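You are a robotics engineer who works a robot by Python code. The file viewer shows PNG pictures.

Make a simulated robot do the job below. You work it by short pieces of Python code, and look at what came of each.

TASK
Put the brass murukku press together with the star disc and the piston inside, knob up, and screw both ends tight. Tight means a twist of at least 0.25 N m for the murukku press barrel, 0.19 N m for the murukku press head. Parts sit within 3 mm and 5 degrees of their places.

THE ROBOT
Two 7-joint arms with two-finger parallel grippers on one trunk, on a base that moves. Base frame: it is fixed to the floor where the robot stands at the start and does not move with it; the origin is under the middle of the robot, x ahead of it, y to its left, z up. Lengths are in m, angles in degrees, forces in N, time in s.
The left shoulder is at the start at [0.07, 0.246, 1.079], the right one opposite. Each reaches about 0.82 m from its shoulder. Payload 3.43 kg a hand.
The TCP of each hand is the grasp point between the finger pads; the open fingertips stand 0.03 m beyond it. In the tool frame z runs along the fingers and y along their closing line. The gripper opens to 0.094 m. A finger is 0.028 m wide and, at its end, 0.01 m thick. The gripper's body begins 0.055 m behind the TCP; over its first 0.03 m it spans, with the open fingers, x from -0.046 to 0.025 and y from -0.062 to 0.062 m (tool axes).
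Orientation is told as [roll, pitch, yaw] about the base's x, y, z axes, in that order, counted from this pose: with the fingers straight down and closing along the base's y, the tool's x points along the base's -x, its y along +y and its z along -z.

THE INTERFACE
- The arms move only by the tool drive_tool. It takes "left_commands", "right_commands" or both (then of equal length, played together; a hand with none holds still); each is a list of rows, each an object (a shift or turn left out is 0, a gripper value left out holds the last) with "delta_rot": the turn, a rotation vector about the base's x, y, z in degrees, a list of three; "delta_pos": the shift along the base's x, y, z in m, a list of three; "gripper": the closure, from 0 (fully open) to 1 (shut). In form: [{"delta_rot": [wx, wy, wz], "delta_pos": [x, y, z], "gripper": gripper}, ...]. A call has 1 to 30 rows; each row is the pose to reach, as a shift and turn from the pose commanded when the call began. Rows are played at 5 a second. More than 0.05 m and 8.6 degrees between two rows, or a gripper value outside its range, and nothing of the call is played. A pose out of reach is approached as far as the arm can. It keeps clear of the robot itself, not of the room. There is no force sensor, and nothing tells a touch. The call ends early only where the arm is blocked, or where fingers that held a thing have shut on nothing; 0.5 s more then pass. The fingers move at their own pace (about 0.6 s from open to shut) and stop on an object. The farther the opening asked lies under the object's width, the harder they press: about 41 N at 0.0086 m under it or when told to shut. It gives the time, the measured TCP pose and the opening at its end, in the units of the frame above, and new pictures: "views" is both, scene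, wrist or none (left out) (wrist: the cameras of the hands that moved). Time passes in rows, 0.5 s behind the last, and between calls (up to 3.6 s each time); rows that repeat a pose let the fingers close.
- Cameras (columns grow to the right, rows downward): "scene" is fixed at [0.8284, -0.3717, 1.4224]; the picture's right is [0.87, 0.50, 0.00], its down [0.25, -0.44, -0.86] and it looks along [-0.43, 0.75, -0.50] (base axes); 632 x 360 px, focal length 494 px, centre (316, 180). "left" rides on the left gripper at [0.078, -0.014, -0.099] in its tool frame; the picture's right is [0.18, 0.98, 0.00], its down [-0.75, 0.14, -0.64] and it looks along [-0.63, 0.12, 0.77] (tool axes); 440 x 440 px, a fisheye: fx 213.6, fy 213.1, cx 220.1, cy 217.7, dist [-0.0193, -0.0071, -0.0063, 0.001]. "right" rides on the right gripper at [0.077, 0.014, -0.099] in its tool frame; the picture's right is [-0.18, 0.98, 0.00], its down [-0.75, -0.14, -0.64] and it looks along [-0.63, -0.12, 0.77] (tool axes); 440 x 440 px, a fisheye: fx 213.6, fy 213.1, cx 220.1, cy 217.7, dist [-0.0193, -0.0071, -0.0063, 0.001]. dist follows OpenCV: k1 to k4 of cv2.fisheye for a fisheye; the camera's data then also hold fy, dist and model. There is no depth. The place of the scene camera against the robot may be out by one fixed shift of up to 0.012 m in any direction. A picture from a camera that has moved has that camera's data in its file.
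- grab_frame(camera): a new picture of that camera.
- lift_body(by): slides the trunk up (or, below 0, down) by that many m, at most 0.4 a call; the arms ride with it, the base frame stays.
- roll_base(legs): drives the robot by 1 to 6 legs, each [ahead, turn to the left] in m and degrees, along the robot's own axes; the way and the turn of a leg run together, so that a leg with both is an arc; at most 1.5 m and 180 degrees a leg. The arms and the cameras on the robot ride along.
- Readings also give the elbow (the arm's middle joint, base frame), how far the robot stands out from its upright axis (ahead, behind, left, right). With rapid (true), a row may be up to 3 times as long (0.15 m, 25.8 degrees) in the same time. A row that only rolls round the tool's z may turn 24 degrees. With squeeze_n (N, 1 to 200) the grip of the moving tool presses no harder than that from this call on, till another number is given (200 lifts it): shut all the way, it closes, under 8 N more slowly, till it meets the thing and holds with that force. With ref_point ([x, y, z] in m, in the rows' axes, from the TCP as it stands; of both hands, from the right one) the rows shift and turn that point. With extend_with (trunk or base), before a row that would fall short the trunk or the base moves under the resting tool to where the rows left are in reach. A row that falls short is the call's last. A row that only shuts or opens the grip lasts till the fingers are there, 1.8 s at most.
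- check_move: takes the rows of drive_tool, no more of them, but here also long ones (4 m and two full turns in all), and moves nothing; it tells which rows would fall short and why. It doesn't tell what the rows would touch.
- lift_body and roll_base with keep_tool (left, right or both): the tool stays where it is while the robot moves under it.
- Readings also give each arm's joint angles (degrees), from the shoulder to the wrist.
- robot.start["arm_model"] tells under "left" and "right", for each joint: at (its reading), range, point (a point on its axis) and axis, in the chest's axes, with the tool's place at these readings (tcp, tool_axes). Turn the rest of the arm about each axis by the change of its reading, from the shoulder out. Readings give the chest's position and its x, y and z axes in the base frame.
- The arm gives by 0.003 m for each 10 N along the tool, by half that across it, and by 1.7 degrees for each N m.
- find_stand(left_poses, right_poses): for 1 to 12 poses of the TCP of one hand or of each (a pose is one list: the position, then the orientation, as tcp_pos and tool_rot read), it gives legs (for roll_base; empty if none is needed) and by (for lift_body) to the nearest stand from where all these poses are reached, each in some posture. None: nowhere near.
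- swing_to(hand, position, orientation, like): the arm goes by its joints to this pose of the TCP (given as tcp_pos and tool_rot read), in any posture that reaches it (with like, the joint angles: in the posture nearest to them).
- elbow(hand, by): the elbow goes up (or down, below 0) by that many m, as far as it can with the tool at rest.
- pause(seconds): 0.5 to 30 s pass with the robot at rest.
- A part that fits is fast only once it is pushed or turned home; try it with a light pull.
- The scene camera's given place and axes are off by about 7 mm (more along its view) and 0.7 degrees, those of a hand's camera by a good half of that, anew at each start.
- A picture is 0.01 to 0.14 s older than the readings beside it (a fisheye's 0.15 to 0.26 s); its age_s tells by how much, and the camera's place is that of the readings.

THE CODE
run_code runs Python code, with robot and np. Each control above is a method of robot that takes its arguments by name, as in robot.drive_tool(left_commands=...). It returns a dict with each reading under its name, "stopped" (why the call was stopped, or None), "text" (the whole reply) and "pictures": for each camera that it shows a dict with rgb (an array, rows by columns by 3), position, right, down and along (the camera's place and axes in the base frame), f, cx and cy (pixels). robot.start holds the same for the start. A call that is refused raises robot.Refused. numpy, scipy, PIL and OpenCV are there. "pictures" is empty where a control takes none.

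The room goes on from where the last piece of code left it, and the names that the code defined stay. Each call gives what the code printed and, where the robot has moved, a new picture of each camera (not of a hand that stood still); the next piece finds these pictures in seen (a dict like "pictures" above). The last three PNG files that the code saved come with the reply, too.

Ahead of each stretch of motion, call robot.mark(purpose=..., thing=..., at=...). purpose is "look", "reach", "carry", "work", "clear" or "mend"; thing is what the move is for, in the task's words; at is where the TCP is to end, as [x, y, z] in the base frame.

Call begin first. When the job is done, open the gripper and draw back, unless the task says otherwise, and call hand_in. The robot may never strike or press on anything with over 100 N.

Request:
begin()

```text
The code runs in /workdir/runs/start0.
t: 0.0
left_tcp_pos: [0.4277, 0.4097, 1.1354]
left_tool_rot: [0.0, 0.0, 0.0]
left_width: 0.0939
left_joint angles: [169.6, -6.3, -32.6, 95.5, 39.6, -94.7, -5.2]
left_elbow: [0.1464, 0.2314, 1.3586]
right_tcp_pos: [0.5599, -0.0208, 1.1636]
right_tool_rot: [0.0, 0.0, 0.1]
right_width: 0.094
right_joint angles: [139.9, -12.1, 29.0, 41.0, 32.0, -121.8, 70.3]
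right_elbow: [0.2674, -0.1712, 1.2748]
trunk travel left (down, up): [-0.659, 0.181]
robot x, y, heading: [0.0015, -0.0004, -0.2]
stands out: [0.617, 0.272, 0.473, 0.311]
chest position: [0.001, 0.0003, 1.0794]
chest axes: [[1.0, 0.0, -0.0001], [0.0, 1.0, -0.0001], [0.0001, 0.0001, 1.0]]
at 0 s; pictures: scene, right, left
```

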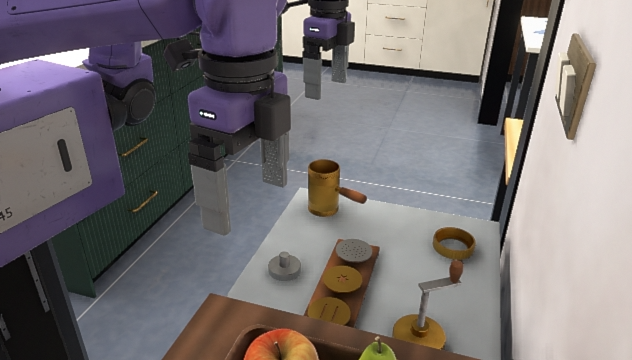

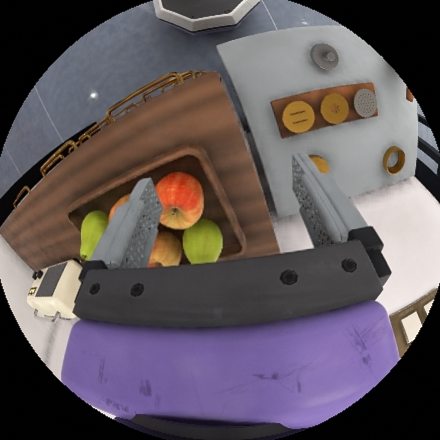

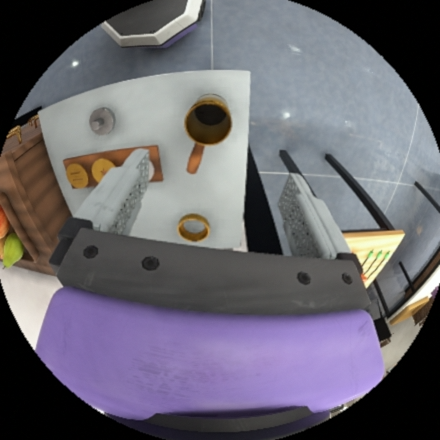

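```python
from PIL import Image
import cv2
st=robot.start
print(st.keys())
print(st['arm_model'])
for k,p in st['pictures'].items():
    print(k,{a:b for a,b in p.items() if a!='rgb'})
def up(img,box,s,name):
    x0,y0,x1,y1=box
    Image.fromarray(img[y0:y1,x0:x1]).resize(((x1-x0)*s,(y1-y0)*s),Image.LANCZOS).save(name)
P=st['pictures']
up(P['scene']['rgb'],(240,140,520,360),4,'a.png')
up(P['right']['rgb'],(250,20,430,200),6,'b.png')
up(P['left']['rgb'],(40,70,260,260),5,'c.png')
```

```text
dict_keys(['stopped', 'text', 't', 'left_tcp_pos', 'left_tool_rot', 'left_width', 'left_joint angles', 'left_elbow', 'right_tcp_pos', 'right_tool_rot', 'right_width', 'right_joint angles', 'right_elbow', 'trunk travel left (down, up)', 'robot x, y, heading', 'stands out', 'chest position', 'chest axes', 'pictures', 'arm_model'])
{'left': {'at': [169.6, -6.29, -32.64, 95.54, 39.56, -94.71, -5.15], 'range': [[-66.0, 170.0], [-23.0, 147.0], [-147.0, 147.0], [2.0, 144.0], [-164.0, 164.0], [-164.0, 164.0], [-172.0, 172.0]], 'point': [[0.0698, 0.1769, 0.0001], [0.0698, 0.2462, 0.0001], [0.0854, 0.2366, 0.085], [0.1466, 0.2303, 0.2804], [0.2419, 0.2869, 0.2889], [0.4278, 0.4106, 0.2462], [0.4279, 0.4106, 0.1912]], 'axis': [[0.0, -1.0, -0.0001], [-0.9836, 0.0, 0.1804], [-0.1793, 0.1096, -0.9777], [-0.5138, 0.837, 0.1881], [-0.8177, -0.5442, 0.1877], [0.0771, -0.8626, 0.5], [-0.0009, -0.0003, 1.0]], 'slides': [False, False, False, False, False, False, False], 'tcp': [0.428, 0.4107, 0.0562], 'tool_axes': [[-1.0, 0.0002, -0.0009], [0.0002, 1.0, 0.0003], [0.0009, 0.0003, -1.0]]}, 'right': {'at': [139.95, -12.09, 29.0, 40.96, 31.96, -121.82, 70.25], 'range': [[-66.0, 170.0], [-23.0, 147.0], [-147.0, 147.0], [2.0, 144.0], [-164.0, 164.0], [-164.0, 164.0], [-172.0, 172.0]], 'point': [[0.0698, -0.1772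, 0.0001], [0.0698, -0.2464, 0.0], [0.1245, -0.2282, 0.0651], [0.2699, -0.1717, 0.1978], [0.3619, -0.1281, 0.2423], [0.56, -0.0214, 0.2753], [0.56, -0.0214, 0.2203]], 'axis': [[0.0, -1.0, -0.0001], [0.7655, 0.0001, -0.6434], [0.6291, 0.2094, 0.7486], [-0.4891, 0.8552, 0.1718], [0.8712, 0.469, 0.1454], [0.8151, -0.2925, -0.5], [0.0002, 0.0001, -1.0]], 'slides': [False, False, False, False, False, False, False], 'tcp': [0.56, -0.0214, 0.0853], 'tool_axes': [[-1.0, 0.0, -0.0002], [0.0, 1.0, 0.0001], [0.0002, 0.0001, -1.0]]}}
scene {'position': array([ 0.8284, -0.3717,  1.4224]), 'right': array([0.867 , 0.4983, 0.    ]), 'down': array([ 0.2509, -0.4364, -0.864 ]), 'along': array([-0.4306,  0.7491, -0.5034]), 'f': 494.5, 'cx': 316.0, 'cy': 180.0, 'age_s': 0.092}
right {'position': array([ 0.4841, -0.0057,  1.2642]), 'right': array([1.842e-01, 9.829e-01, 4.000e-04]), 'down': array([ 0.7536, -0.1415,  0.6419]), 'along': array([ 0.6309, -0.118 , -0.7668]), 'f': 213.6, 'cx': 220.1, 'cy': 217.7, 'fy': 213.1, 'dist': array([-0.0193, -0.0071, -0.0063,  0.001 ]), 'model': 'fisheye', 'age_s': 0.207}
left {'position': array([0.3506, 0.3968, 1.2336]), 'right': array([-1.840e-01,  9.829e-01,  4.000e-04]), 'down': array([0.7525, 0.1406, 0.6434]), 'along': array([ 0.6323,  0.1187, -0.7655]), 'f': 213.6, 'cx': 220.1, 'cy': 217.7, 'fy': 213.1, 'dist': array([-0.0193, -0.0071, -0.0063,  0.001 ]), 'model': 'fisheye', 'age_s': 0.253}
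at 0 s; pictures: a.png, b.png, c.png
```

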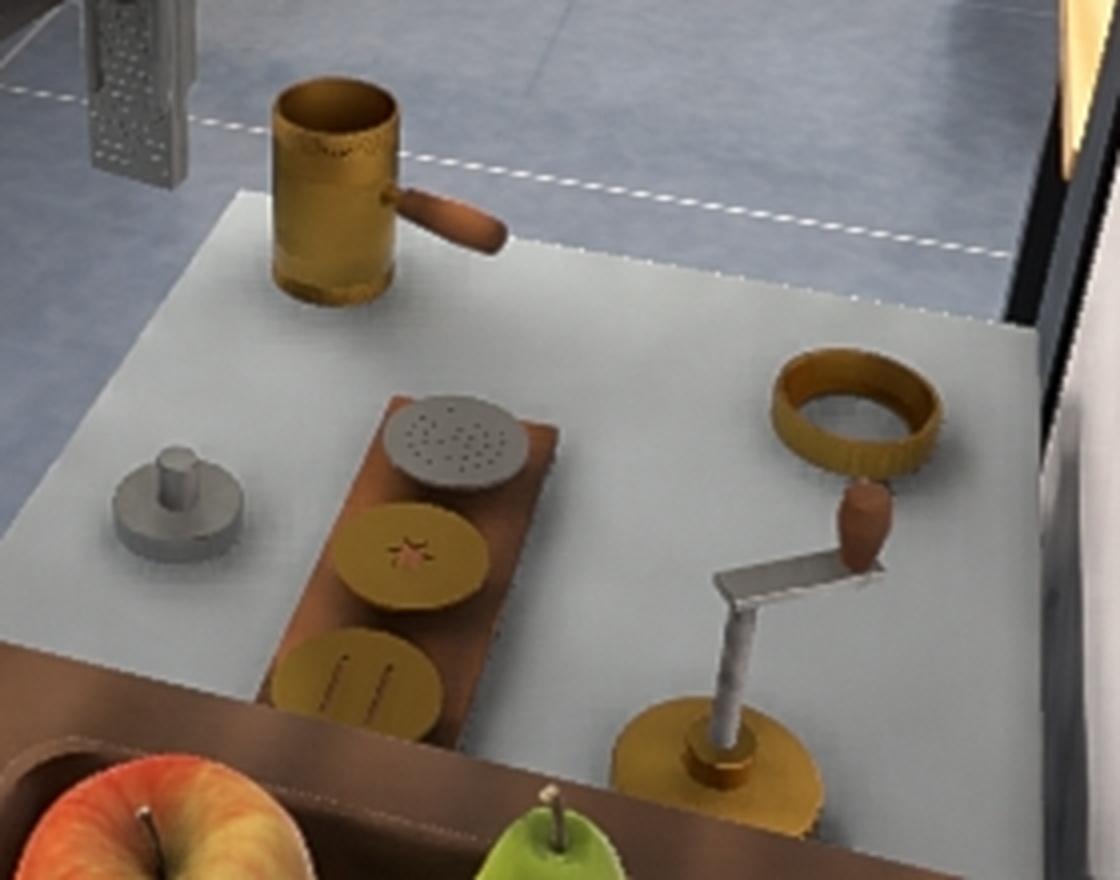

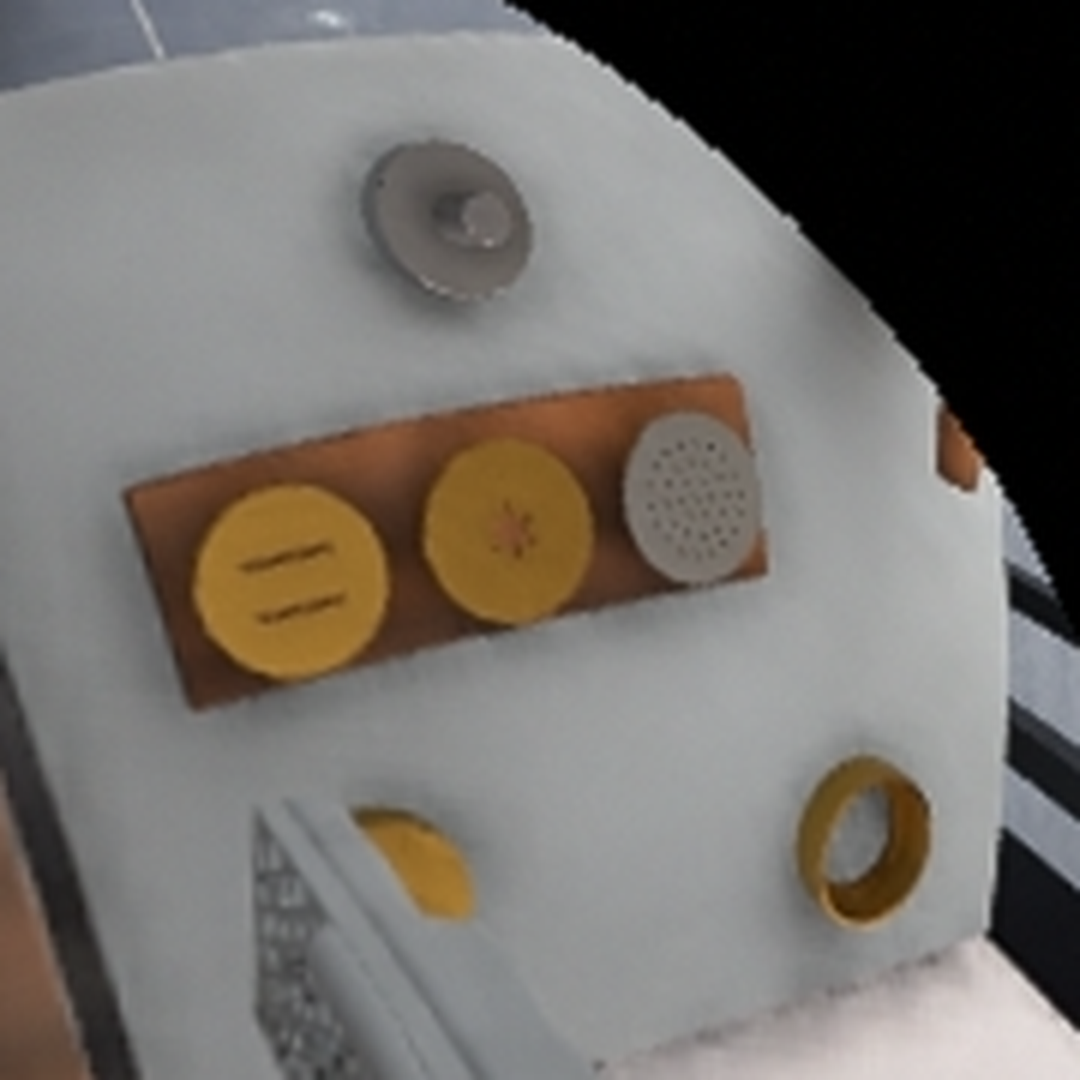

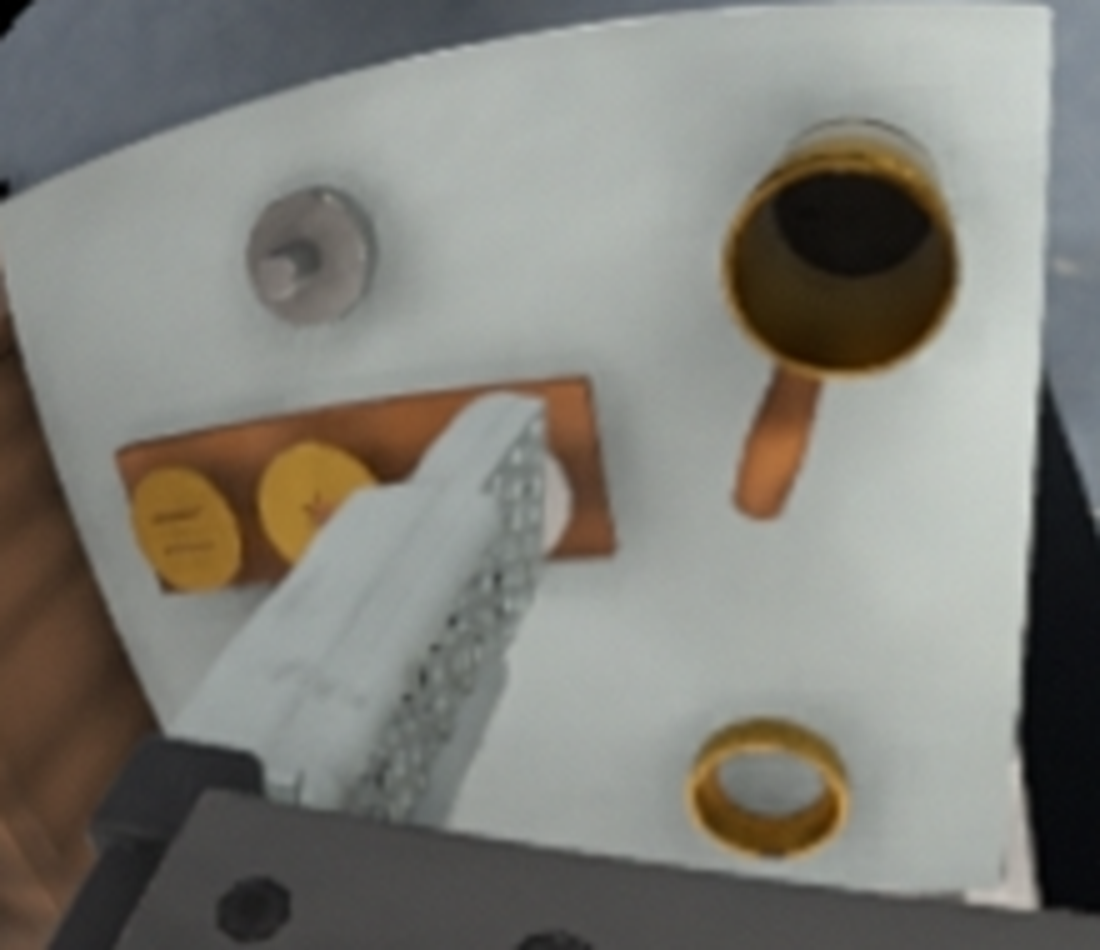

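```python
from scipy.spatial.transform import Rotation as Rot
from scipy.optimize import least_squares
def ray(p,u,v):
    if p.get('model')=='fisheye':
        K=np.array([[p['f'],0,p['cx']],[0,p['fy'],p['cy']],[0,0,1]])
        xd=(u-p['cx'])/p['f']; yd=(v-p['cy'])/p['fy']
        td=np.hypot(xd,yd); th=td; k=p['dist']
        for _ in range(30):
            th=td/(1+k[0]*th**2+k[1]*th**4+k[2]*th**6+k[3]*th**8)
        d=np.array([np.sin(th)*xd/max(td,1e-9),np.sin(th)*yd/max(td,1e-9),np.cos(th)])
    else:
        d=np.array([(u-p['cx'])/p['f'],(v-p['cy'])/p['f'],1.])
    w=d[0]*np.array(p['right'])+d[1]*np.array(p['down'])+d[2]*np.array(p['along'])
    return np.array(p['position']),w/np.linalg.norm(w)
def proj(p,X):
    X=np.atleast_2d(X)-np.array(p['position'])
    x=X@np.array(p['right']);y=X@np.array(p['down']);z=X@np.array(p['along'])
    if p.get('model')=='fisheye':
        r=np.hypot(x,y);th=np.arctan2(r,z);k=p['dist']
        td=th*(1+k[0]*th**2+k[1]*th**4+k[2]*th**6+k[3]*th**8)
        return np.stack([p['cx']+p['f']*td*x/np.maximum(r,1e-9),p['cy']+p['fy']*td*y/np.maximum(r,1e-9)],1)
    return np.stack([p['cx']+p['f']*x/z,p['cy']+p['f']*y/z],1)
def tri(obs):
    A=np.zeros((3,3));b=np.zeros(3);rs=[]
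    for p,u,v in obs:
        o,d=ray(p,u,v);M=np.eye(3)-np.outer(d,d);A+=M;b+=M@o;rs.append((o,d))
    X=np.linalg.solve(A,b)
    return X.round(4),[round(float(np.linalg.norm(np.cross(X-o,d))),4) for o,d in rs]
def onz(p,u,v,z):
    o,d=ray(p,u,v);return o+d*(z-o[2])/d[2]
S,R,L=P['scene'],P['right'],P['left']
s=lambda x,y:(S,240+x/4-.5,140+y/4-.5)
r=lambda x,y:(R,250+x/6-.5,20+y/6-.5)
l=lambda x,y:(L,40+x/5-.5,70+y/5-.5)
print('knob top',tri([s(177,459),r(486,218),l(279,276)]))
print('star',tri([s(410,553),r(512,530),l(320,510)]))
print('slot disc',tri([s(357,686),r(292,582),l(186,530)]))
print('ring top',tri([s(857,397),r(872,855),l(768,800)]))
print('barrel top',tri([s(336,106),l(842,266)]))
print('rack c1',tri([s(394,397),r(738,375),l(588,378)]))
print('rack c2',tri([s(558,428),r(768,573),l(616,553)]))
print('rack c3',tri([r(124,494),l(118,453)]))
print('rack c4',tri([r(194,712),l(163,594)]))
print('table c',tri([s(240,190),l(1052,8)]))
print('handle end',tri([s(500,237),l(757,510),r(965,485)]))
```

```text
knob top (array([0.4572, 0.1869, 0.8906]), [0.0125, 0.0093, 0.0035])
star (array([0.5633, 0.1934, 0.8811]), [0.0106, 0.0093, 0.0016])
slot disc (array([0.5802, 0.1168, 0.8792]), [0.0098, 0.0077, 0.0023])
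ring top (array([0.6909, 0.3938, 0.8783]), [0.0114, 0.0103, 0.0037])
barrel top (array([0.4172, 0.3897, 0.9528]), [0.0082, 0.0082])
rack c1 (array([0.5005, 0.304 , 0.8656]), [0.0128, 0.0098, 0.0034])
rack c2 (array([0.5762, 0.319 , 0.8669]), [0.0121, 0.01, 0.0027])
rack c3 (array([0.5538, 0.0736, 0.8661]), [0.002, 0.002])
rack c4 (array([0.6282, 0.0884, 0.8705]), [0.0027, 0.0027])
table c (array([0.3317, 0.4399, 0.851 ]), [0.0109, 0.0109])
handle end (array([0.5176, 0.3767, 0.922 ]), [0.0134, 0.0032, 0.0108])
at 0 s; pictures: none, as the robot has not moved
```

```python
from PIL import ImageDraw
def crop(p,box,s,name=None,pts=None,grid=10,gam=1.0,curves=None):
    img=p['rgb'] if isinstance(p,dict) else p
    x0,y0,x1,y1=box
    a=img[y0:y1,x0:x1]
    if gam!=1: a=(255*(a/255.)**gam).astype(np.uint8)
    im=Image.fromarray(a).resize(((x1-x0)*s,(y1-y0)*s),Image.BICUBIC)
    d=ImageDraw.Draw(im)
    f=lambda u,v:((u-x0+.5)*s,(v-y0+.5)*s)
    if grid:
        for u in range((x0//grid+1)*grid,x1,grid):
            X,_=f(u,0);d.line([X,0,X,8],fill=(255,255,0));d.text((X+2,8),str(u),fill=(255,0,0))
        for v in range((y0//grid+1)*grid,y1,grid):
            _,Y=f(0,v);d.line([0,Y,8,Y],fill=(255,255,0));d.text((10,Y-5),str(v),fill=(255,0,0))
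    if pts is not None:
        for u,v in pts:
            X,Y=f(u,v);d.ellipse([X-2,Y-2,X+2,Y+2],fill=(255,0,0))
    if curves is not None:
        for c in curves:
            for u,v in c:
                X,Y=f(u,v);d.ellipse([X-1,Y-1,X+1,Y+1],fill=(0,255,255))
    if name: im.save(name)
    return im
def tipcorners(tcp,w=0.094):
    return np.array([np.array(tcp)+[sx*0.014,sy*(w/2+t),-0.03] for sx in(-1,1) for sy in(-1,1) for t in(0,0.01)])
crop(S,(180,130,310,245),8,'a.png',proj(S,tipcorners(st['right_tcp_pos'])))
crop(S,(290,40,360,110),12,'b.png',proj(S,tipcorners(st['left_tcp_pos'])))
i1=crop(R,(110,140,340,230),5,None,proj(R,tipcorners(st['right_tcp_pos'])))
i2=crop(L,(110,135,340,225),5,None,proj(L,tipcorners(st['left_tcp_pos'])))
im=Image.new('RGB',(1150,900));im.paste(i1,(0,0));im.paste(i2,(0,450));im.save('c.png')
g=robot.grab_frame(camera='left');print(g.keys()); 
print(np.abs(g['pictures']['left']['rgb'].astype(int)-L['rgb']).mean(), g['text'])
```

```text
dict_keys(['stopped', 'text', 'taken', 'pictures'])
4.374729683195592 taken
at 0 s; pictures: a.png, b.png, c.png
```

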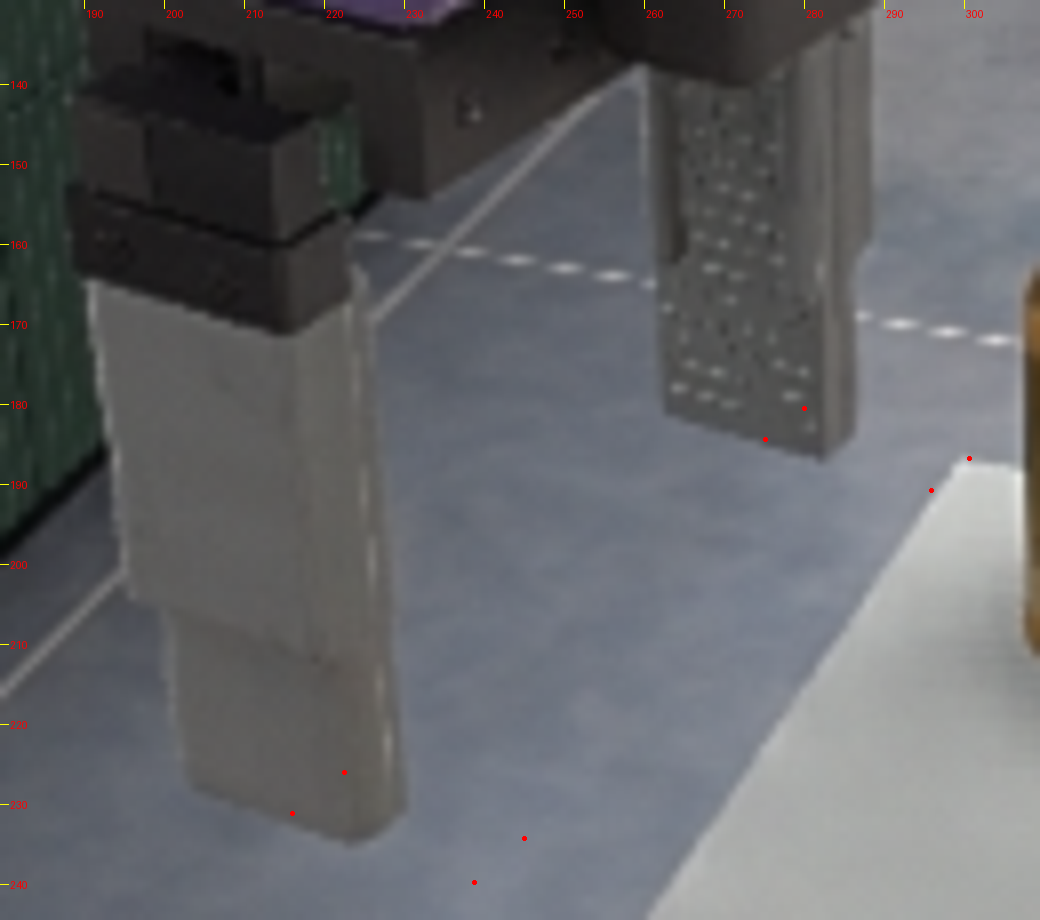

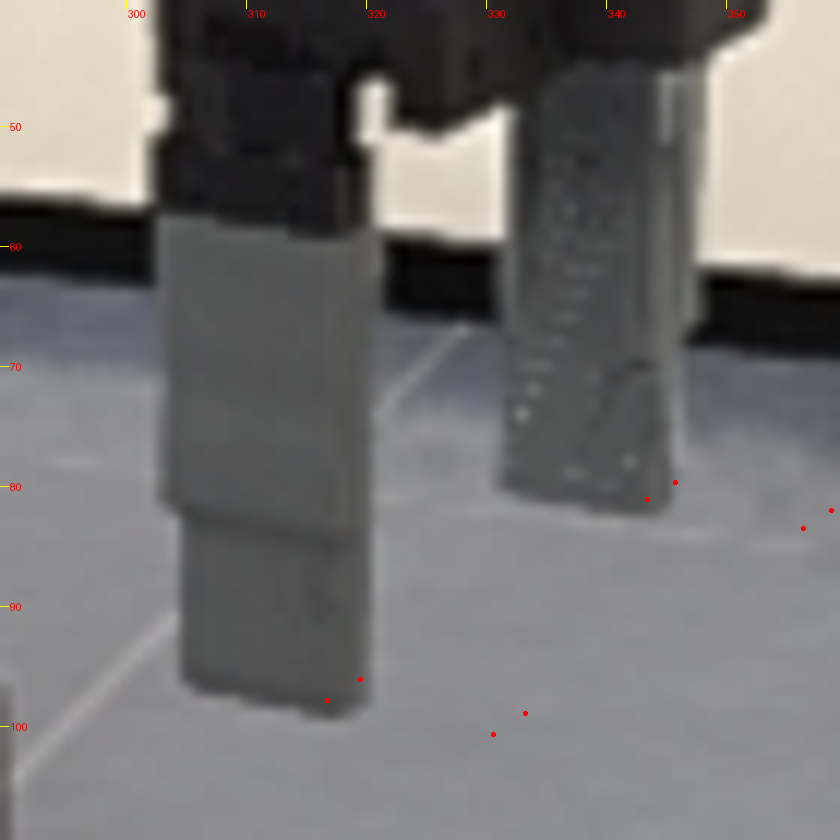

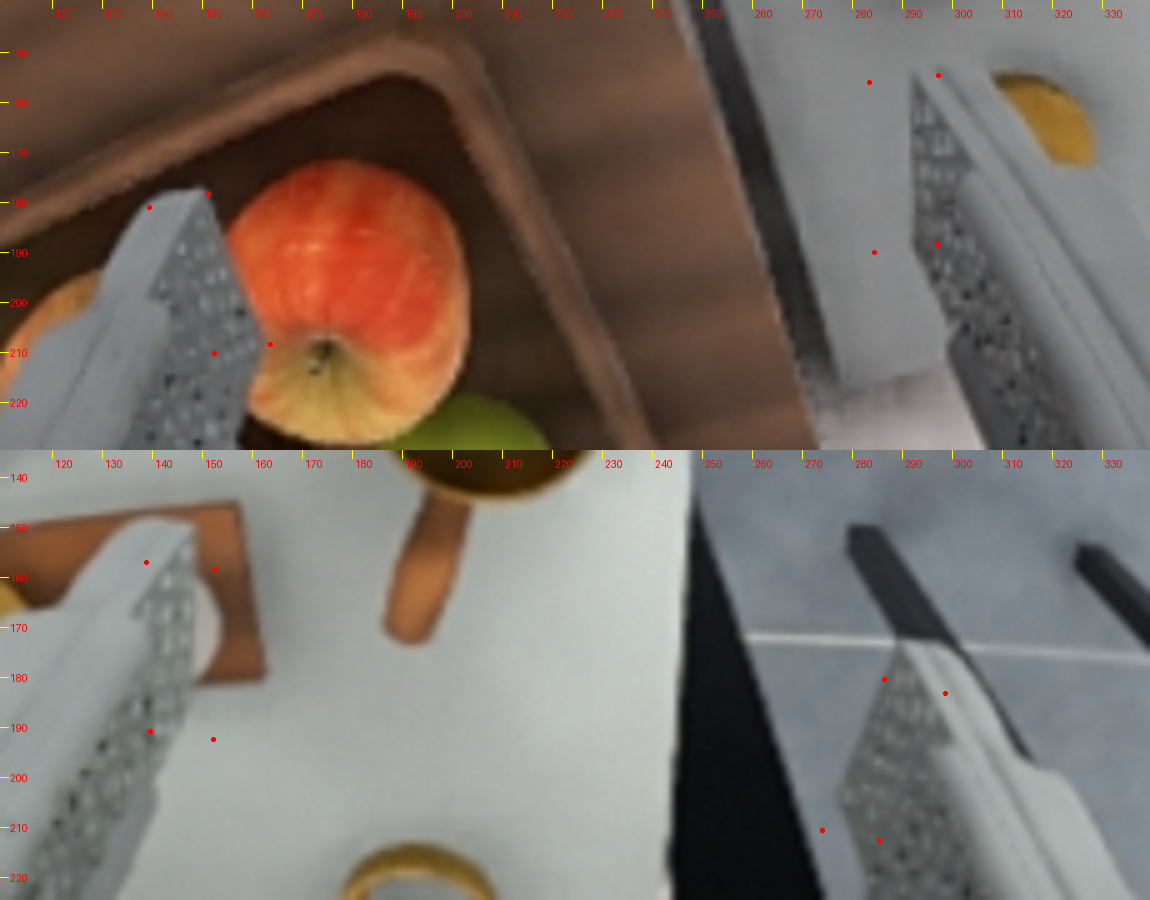

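```python
def avg(cam,n=8):
    ps=[robot.grab_frame(camera=cam)['pictures'][cam] for _ in range(n)]
    p=dict(ps[-1]);p['flt']=np.mean([q['rgb'].astype(np.float32) for q in ps],0);p['rgb']=p['flt'].round().astype(np.uint8);p['cam']=cam
    return p
import time
t=time.time()
S0,R0,L0=avg('scene'),avg('right'),avg('left')
print(time.time()-t)
print(L0['position'],L['position'],L0['along'],L['along'])
def sheet(ims,name,cols=2):
    w=max(i.width for i in ims);h=max(i.height for i in ims);rows=(len(ims)+cols-1)//cols
    im=Image.new('RGB',(w*cols,h*rows))
    for k,i in enumerate(ims): im.paste(i,((k%cols)*w,(k//cols)*h))
    im.save(name)
crop(S0,(295,150,375,225),13,'a.png',gam=.8)
crop(S0,(380,220,490,360),8,'b.png',gam=.8)
crop(S0,(260,230,390,335),9,'c.png',gam=.8)
```

```text
15.394579887390137
[0.3506 0.3968 1.2336] [0.3506 0.3968 1.2336] [ 0.6323  0.1187 -0.7655] [ 0.6323  0.1187 -0.7655]
at 0 s; pictures: a.png, b.png, c.png
```

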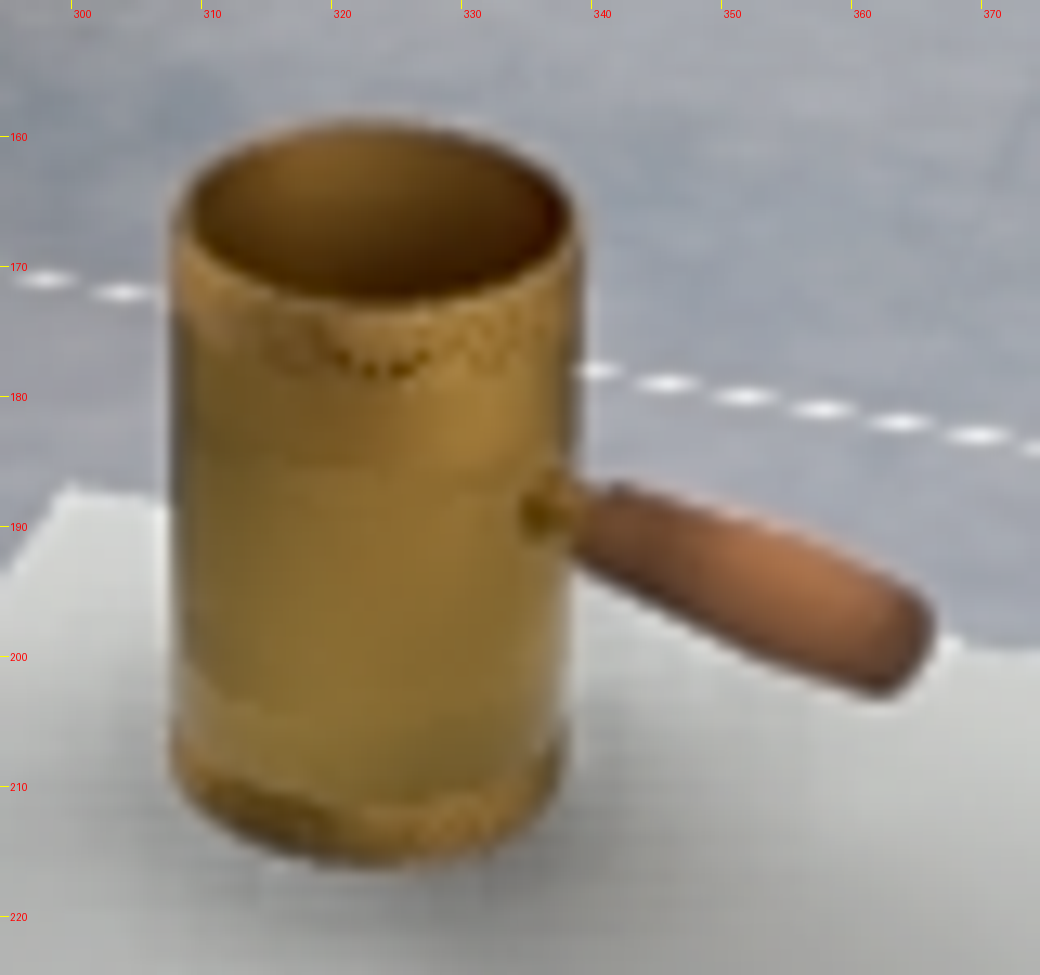

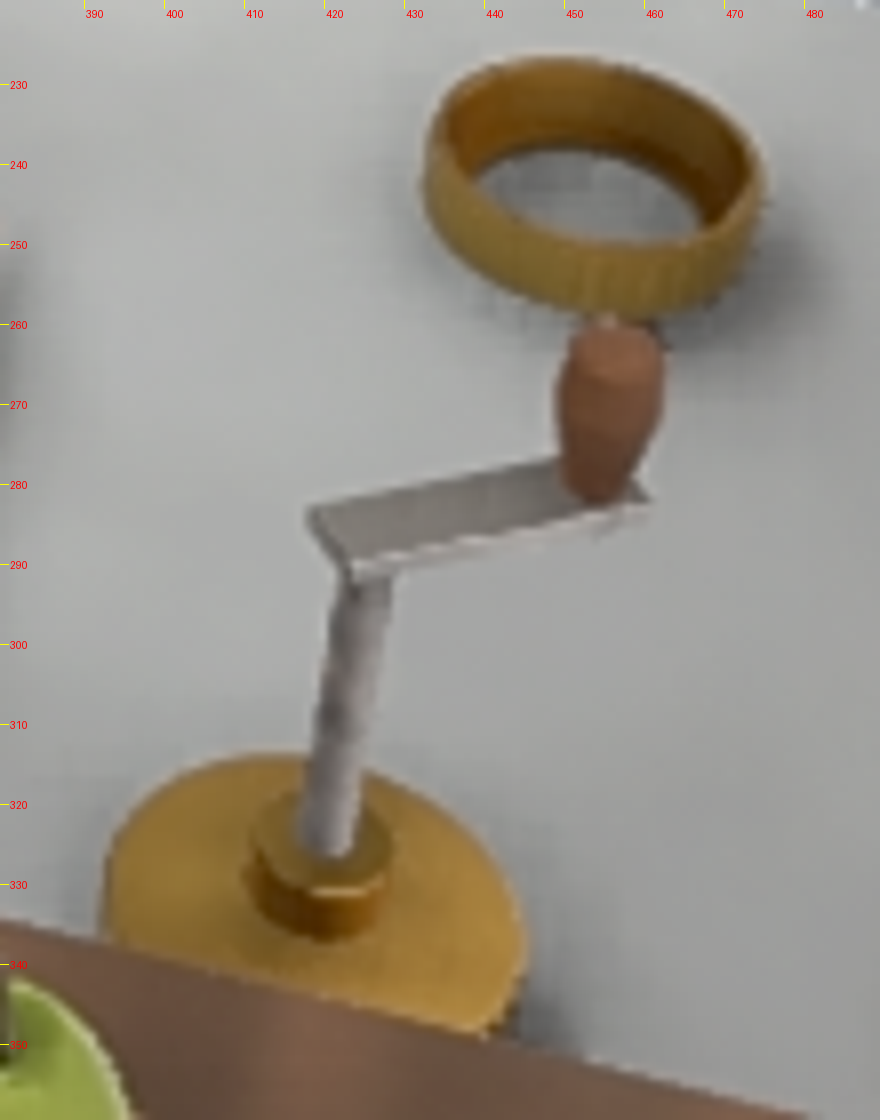

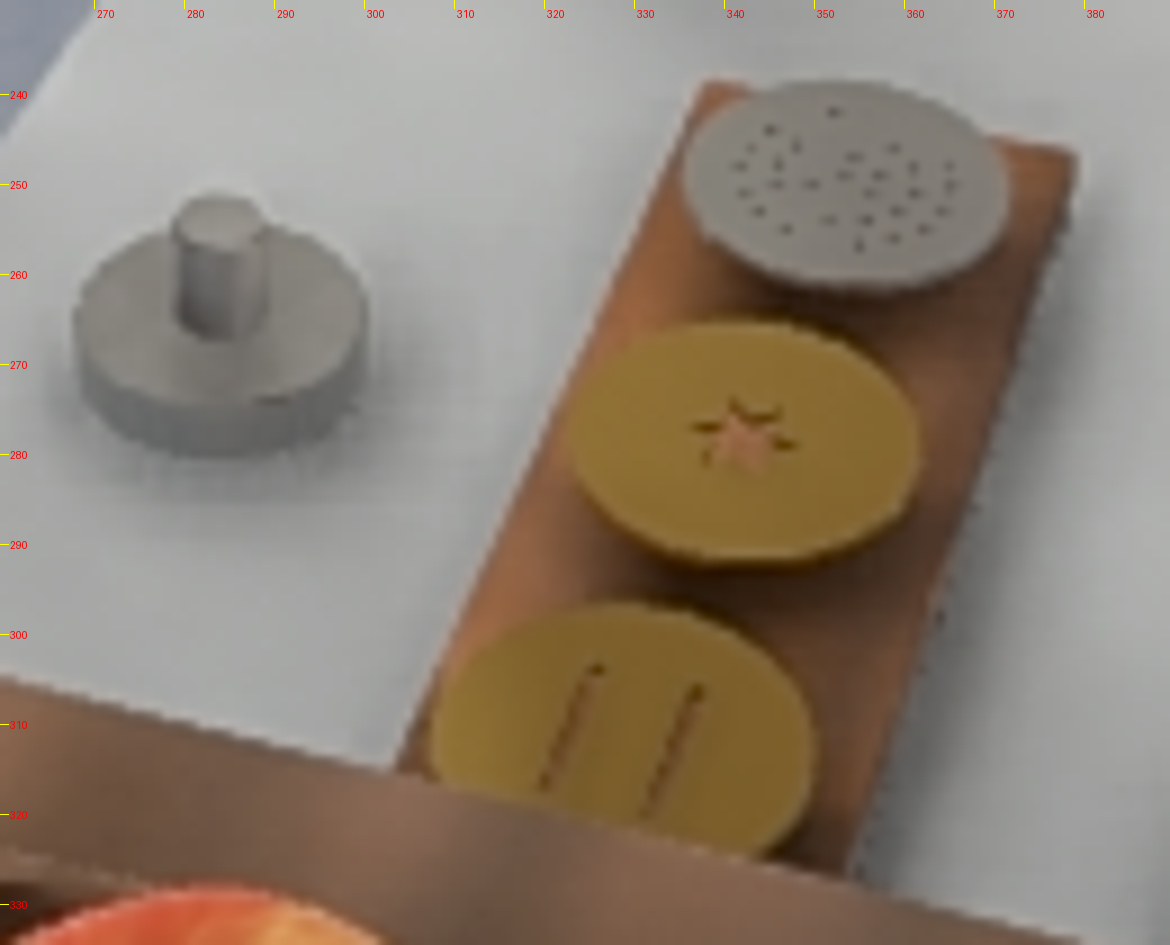

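```python
crop(R0,(262,35,415,190),7,'a.png',gam=.8)
crop(L0,(55,85,245,250),6,'b.png',gam=.8)
sheet([crop(R0,(130,168,180,218),10,grid=5),crop(R0,(275,145,325,195),10,grid=5),crop(L0,(120,142,170,192),10,grid=5),crop(L0,(265,165,315,215),10,grid=5)],'c.png')
```

```text
at 0 s; pictures: a.png, b.png, c.png
```

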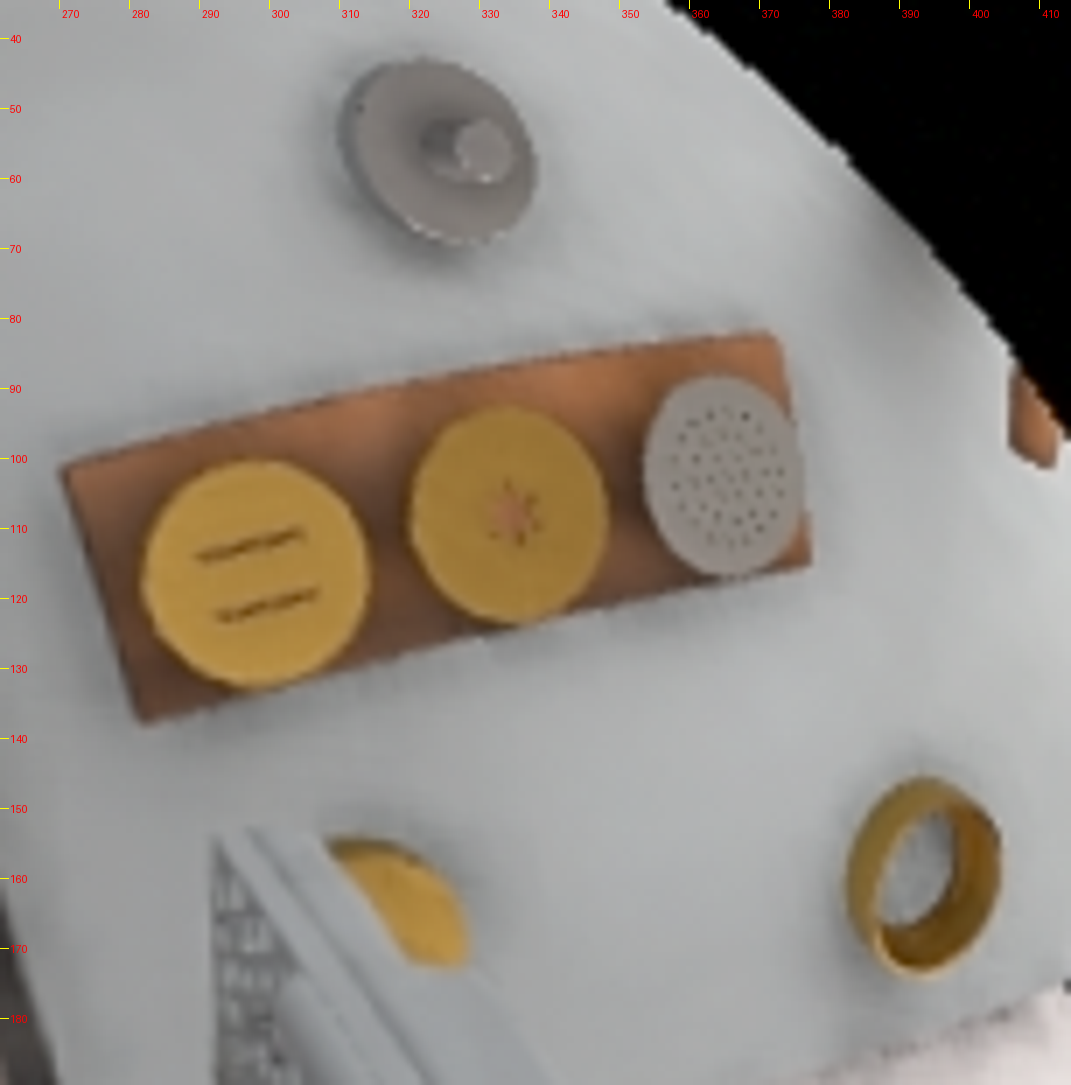

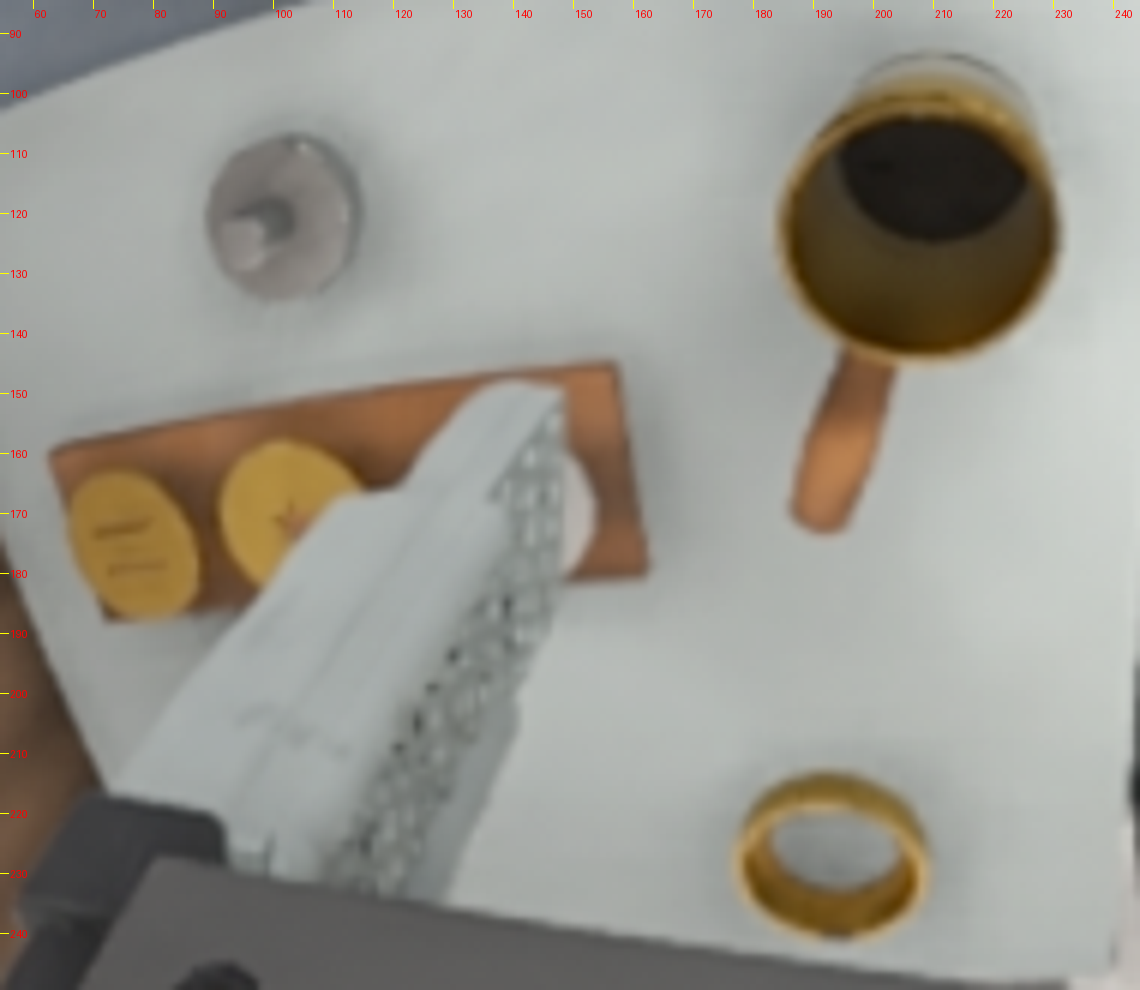

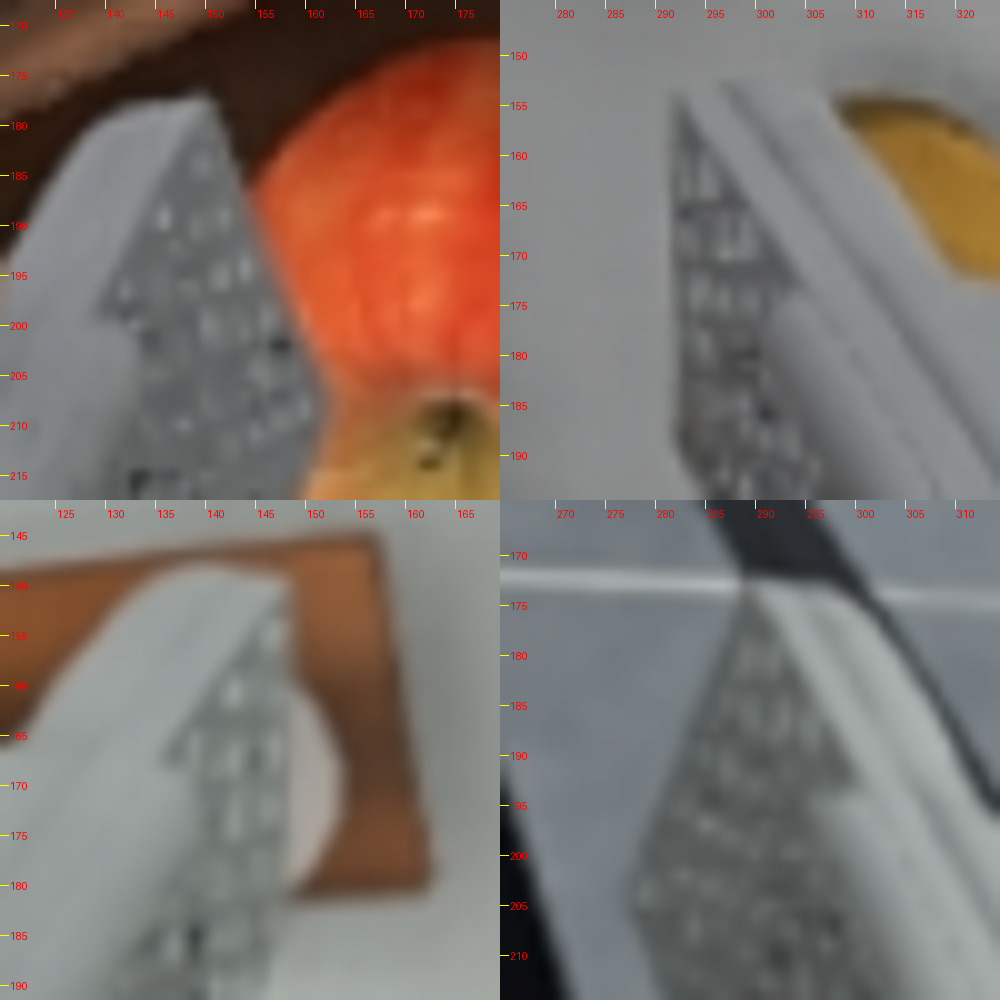

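```python
R0m=np.diag([-1.,1,-1])
def rpy2R(rpy): return Rot.from_euler('xyz',rpy,degrees=True).as_matrix()@R0m
def R2rpy(M): return Rot.from_matrix(M@R0m.T).as_euler('xyz',degrees=True)
def camR(p):
    M=np.stack([p['right'],p['down'],p['along']],1);U,_,V=np.linalg.svd(M);return U@V
# nominal mounts
MOUNT={}
for h,p in(('left',L0),('right',R0)):
    am=st['arm_model'][h];Tr=np.array(am['tool_axes']).T;U,_,V=np.linalg.svd(Tr);Tr=U@V
    MOUNT[h]=[np.array([0.078,-0.014,-0.099]) if h=='left' else np.array([0.077,0.014,-0.099]),Tr.T@camR(p)]
def toolof(p):
    t,M=MOUNT[p['cam']];Tr=camR(p)@M.T;return np.array(p['position'])-Tr@t,Tr
PAR={};PRI={}
def addpar(n,v,sig=None):
    PAR[n]=np.array(v,float).ravel()
    if sig is not None: PRI[n]=(PAR[n].copy(),np.ones(len(PAR[n]))*sig)
addpar('scene',np.zeros(7),[.012]*3+[.012]*3+[.01])
addpar('left',np.zeros(7),[.004]*3+[.007]*3+[.01]);addpar('right',np.zeros(7),[.004]*3+[.007]*3+[.01])
addpar('tip',[0.013,0.0,0.03],[.002,.002,.002])
def cal(p,P=None):
    c=(P or PAR)[p['cam']];M=camR(p);q=dict(p)
    q['position']=np.array(p['position'])+M@c[:3];M2=M@Rot.from_rotvec(c[3:6]).as_matrix()
    q['right'],q['down'],q['along']=M2.T;q['f']=p['f']*(1+c[6])
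    if 'fy' in p:q['fy']=p['fy']*(1+c[6])
    return q
OBS=[]  # (picture, fn(P)->3D point, uv, sigma)
def addpt(name,obs,sig=.5):
    if name not in PAR: addpar(name,tri([(cal(p),u,v) for p,u,v in obs])[0])
    for p,u,v in obs: OBS.append((p,(lambda P,n=name:P[n]),np.array([u,v]),sig,name))
def addtip(p,hp,w,sx,sy,u,v,sig=.7):
    t,Tr=toolof(hp)
    OBS.append((p,lambda P:t+Tr@np.array([sx*P['tip'][0],sy*(w/2+P['tip'][1]),P['tip'][2]]),np.array([u,v]),sig,'tip'))
def px(p,box,s): return lambda x,y:(p,box[0]+x/s-.5,box[1]+y/s-.5)
s=px(S0,(260,230),9);r=px(R0,(262,35),7);l=px(L0,(55,85),6)
addpt('knob',[s(218,220),r(484,150),l(240,243)])
addpt('star',[s(745,437),r(513,514),l(294,520)])
addpt('slot',[s(624,738),r(258,574),l(132,546)])
addpt('sieve',[s(846,182),r(727,476)])
addpt('rk1',[s(704,80),r(776,330),l(617,361)])
addpt('rk2',[s(1078,150),r(812,565),l(650,576)])
addpt('rk3',[r(60,468),l(48,452)])
addpt('rk4',[r(140,725),l(103,624)])
addpt('btop',[px(S0,(295,150),13)(376,213),l(921,234)])
addpt('rtop',[px(S0,(380,220),8)(599,153),l(832,870)],.7)
for a in[(1,-1,150.2,176.7),(-1,-1,162.5,207.5),(1,1,291.6,153.5),(-1,1,292,189)]: addtip(R0,R0,.094,*a)
for a in[(1,-1,148.5,149),(-1,-1,148,185),(1,1,289,172.3),(-1,1,277,204)]: addtip(L0,L0,.094,*a)
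addtip(S0,R0,.094,1,1,262.3,181);addtip(S0,R0,.094,-1,1,282.2,187.3);addtip(S0,R0,.094,-1,-1,230.3,230.5)
addtip(S0,L0,.094,1,1,331,80.3);addtip(S0,L0,.094,-1,1,343.7,82.8);addtip(S0,L0,.094,-1,-1,320.4,97.7)
EXTRA=[]
def solve(names=None,verbose=True):
    names=names or list(PAR);sz=[len(PAR[n]) for n in names];ix=np.cumsum([0]+sz)
    def un(x):
        P=dict(PAR)
        for i,n in enumerate(names):P[n]=x[ix[i]:ix[i+1]]
        return P
    def res(x):
        P=un(x);C={};out=[]
        def cc(p):
            if id(p) not in C:C[id(p)]=cal(p,P)
            return C[id(p)]
        for p,fn,uv,sg,_ in OBS: out.append((proj(cc(p),fn(P))[0]-uv)/sg)
        for e in EXTRA: out.append(e['fn'](P,cc))
        for n in names:
            if n in PRI: out.append((P[n]-PRI[n][0])/PRI[n][1])
        return np.concatenate(out)
    o=least_squares(res,np.concatenate([PAR[n] for n in names]),x_scale=1e-3,loss='soft_l1',f_scale=1.5)
    PAR.update(un(o.x));sd=np.sqrt(np.diag(np.linalg.pinv(o.jac.T@o.jac)))
    print('rms',np.sqrt(np.mean(o.fun**2)).round(2))
    if verbose:
        for i,n in enumerate(names):
            if verbose is True or n in verbose: print(n,(PAR[n]*1000).round(1),'+-',(sd[ix[i]:ix[i+1]]*1000).round(1))
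np.set_printoptions(suppress=True,precision=4,linewidth=160)
solve()
```

```text
rms 0.47
scene [ 4.3  2.4 -1.3  1.4 22.5  1.8  2.9] +- [2.3 2.9 7.3 3.8 3.2 5.  8.4]
left [ 1.1  5.3  7.4 -2.7  0.7  1.5 -0.8] +- [1.  1.4 2.5 5.2 5.9 3.6 6.7]
right [-0.7  1.9  6.1 -1.4 -1.8 -5.8  6.2] +- [0.9 1.4 2.4 5.8 5.6 3.1 6.3]
tip [13.8  0.7 29.1] +- [0.2 0.5 1.9]
knob [469.5 189.6 887.5] +- [1.4 1.4 2.9]
star [576.3 196.6 874.9] +- [1.6 1.6 3.1]
slot [592.3 119.2 874.9] +- [1.6 1.5 3.2]
sieve [561.  275.1 873.8] +- [1.7 2.8 3.7]
rk1 [513.  308.9 858.4] +- [1.6 1.5 3.1]
rk2 [590.8 324.  859.8] +- [1.7 1.6 3.2]
rk3 [562.1  70.6 859.5] +- [1.8 1.5 4. ]
rk4 [638.1  85.6 863.4] +- [2.1 1.6 4.2]
btop [434.2 397.7 950.6] +- [1.1 1.  2.7]
rtop [707.3 401.1 869.4] +- [2.4 2.4 3.5]
at 0 s; pictures: none, as the robot has not moved
```

```python
Sc,Rc,Lc=cal(S0),cal(R0),cal(L0)
def circ(c,r,n=48,a0=0,a1=360):
    a=np.radians(np.linspace(a0,a1,n,endpoint=False));return np.array(c)+r*np.stack([np.cos(a),np.sin(a),0*a],1)
def zat(p,u,v,xy):
    o,d=ray(p,u,v);t=((np.array(xy)-o[:2])@d[:2])/(d[:2]@d[:2]);return o+t*d
zt=0.85
sb=px(Sc,(380,220),8)
for z in(0.87,0.875): print('head centre',onz(*sb(316,893),z))
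hc=onz(*sb(316,893),0.872)
print('boss top',zat(*sb(322,843),hc[:2]),'crank top',zat(*sb(365,535),hc[:2]))
zc=zat(*sb(365,535),hc[:2])[2]
for q in[(305,510),(350,565),(652,497),(597,480)]:print('crank',onz(*sb(*q),zc))
kb=onz(*sb(597,480),zc);print('knob top',zat(*sb(614,348),kb[:2]))
cs=[circ(hc,.036),circ([hc[0],hc[1],zt],.036),circ(zat(*sb(322,843),hc[:2]),.012,16),circ([hc[0],hc[1],.92],.005,12),circ(PAR['rtop'],.036),circ([*PAR['rtop'][:2],zt],.036),circ(PAR['btop'],.032),circ([*PAR['btop'][:2],zt],.032),circ(PAR['star'],.032),circ(PAR['knob'],.009,16),circ([*PAR['knob'][:2],zt],.028),circ([*PAR['knob'][:2],zt+.014],.028)]
crop(S0,(260,150,490,360),5,'a.png',curves=[proj(Sc,c) for c in cs],gam=.8)
crop(R0,(262,35,415,190),6,'b.png',curves=[proj(Rc,c) for c in cs],gam=.8)
crop(L0,(55,85,245,250),5,'c.png',curves=[proj(Lc,c) for c in cs],gam=.8)
print('table corners',onz(Lc,250,71,zt),onz(Sc,299.5,187,zt),onz(Sc,499,221.5,zt),onz(Lc,240,246,zt),onz(Rc,216,45,zt),onz(Rc,277,216,zt),onz(Lc,38,111,zt))
print('handle end',tri([(Sc,364,199.5),(Lc,191,172)]))
# sideboard top edge: plane from the scene camera, rays from the right camera
o,d1=ray(Sc,211,294);_,d2=ray(Sc,480,359);n=np.cross(d1,d2)
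for uv in[(219,71),(243,140),(272,228)]:
    oo,d=ray(Rc,*uv);print('sideboard',oo+d*((o-oo)@n)/(d@n))
print('apple',tri([(Sc,279,348),(Rc,174.5,209)]))
```

```text
head centre [0.7226 0.1534 0.87  ]
head centre [0.7236 0.1486 0.875 ]
boss top [0.7226 0.1514 0.8845] crank top [0.7216 0.1512 0.9573]
crank [0.7107 0.1522 0.9573]
crank [0.7217 0.1428 0.9573]
crank [0.762  0.1848 0.9573]
crank [0.7525 0.1845 0.9573]
knob top [0.7511 0.1843 0.9863]
table corners [0.3497 0.4495 0.85  ] [0.3484 0.4478 0.85  ] [0.7663 0.5301 0.85  ] [0.7634 0.5297 0.85  ] [ 0.4382 -0.0073  0.85  ] [0.8481 0.0714 0.85  ] [ 0.4377 -0.007   0.85  ]
handle end (array([0.5325, 0.3819, 0.9115]), [0.0013, 0.0013])
sideboard [ 0.4906 -0.0105  0.9678]
sideboard [0.5927 0.0046 0.9734]
sideboard [0.7665 0.0377 0.9749]
apple (array([ 0.6456, -0.0972,  1.0415]), [0.0009, 0.0009])
at 0 s; pictures: a.png, b.png, c.png
```

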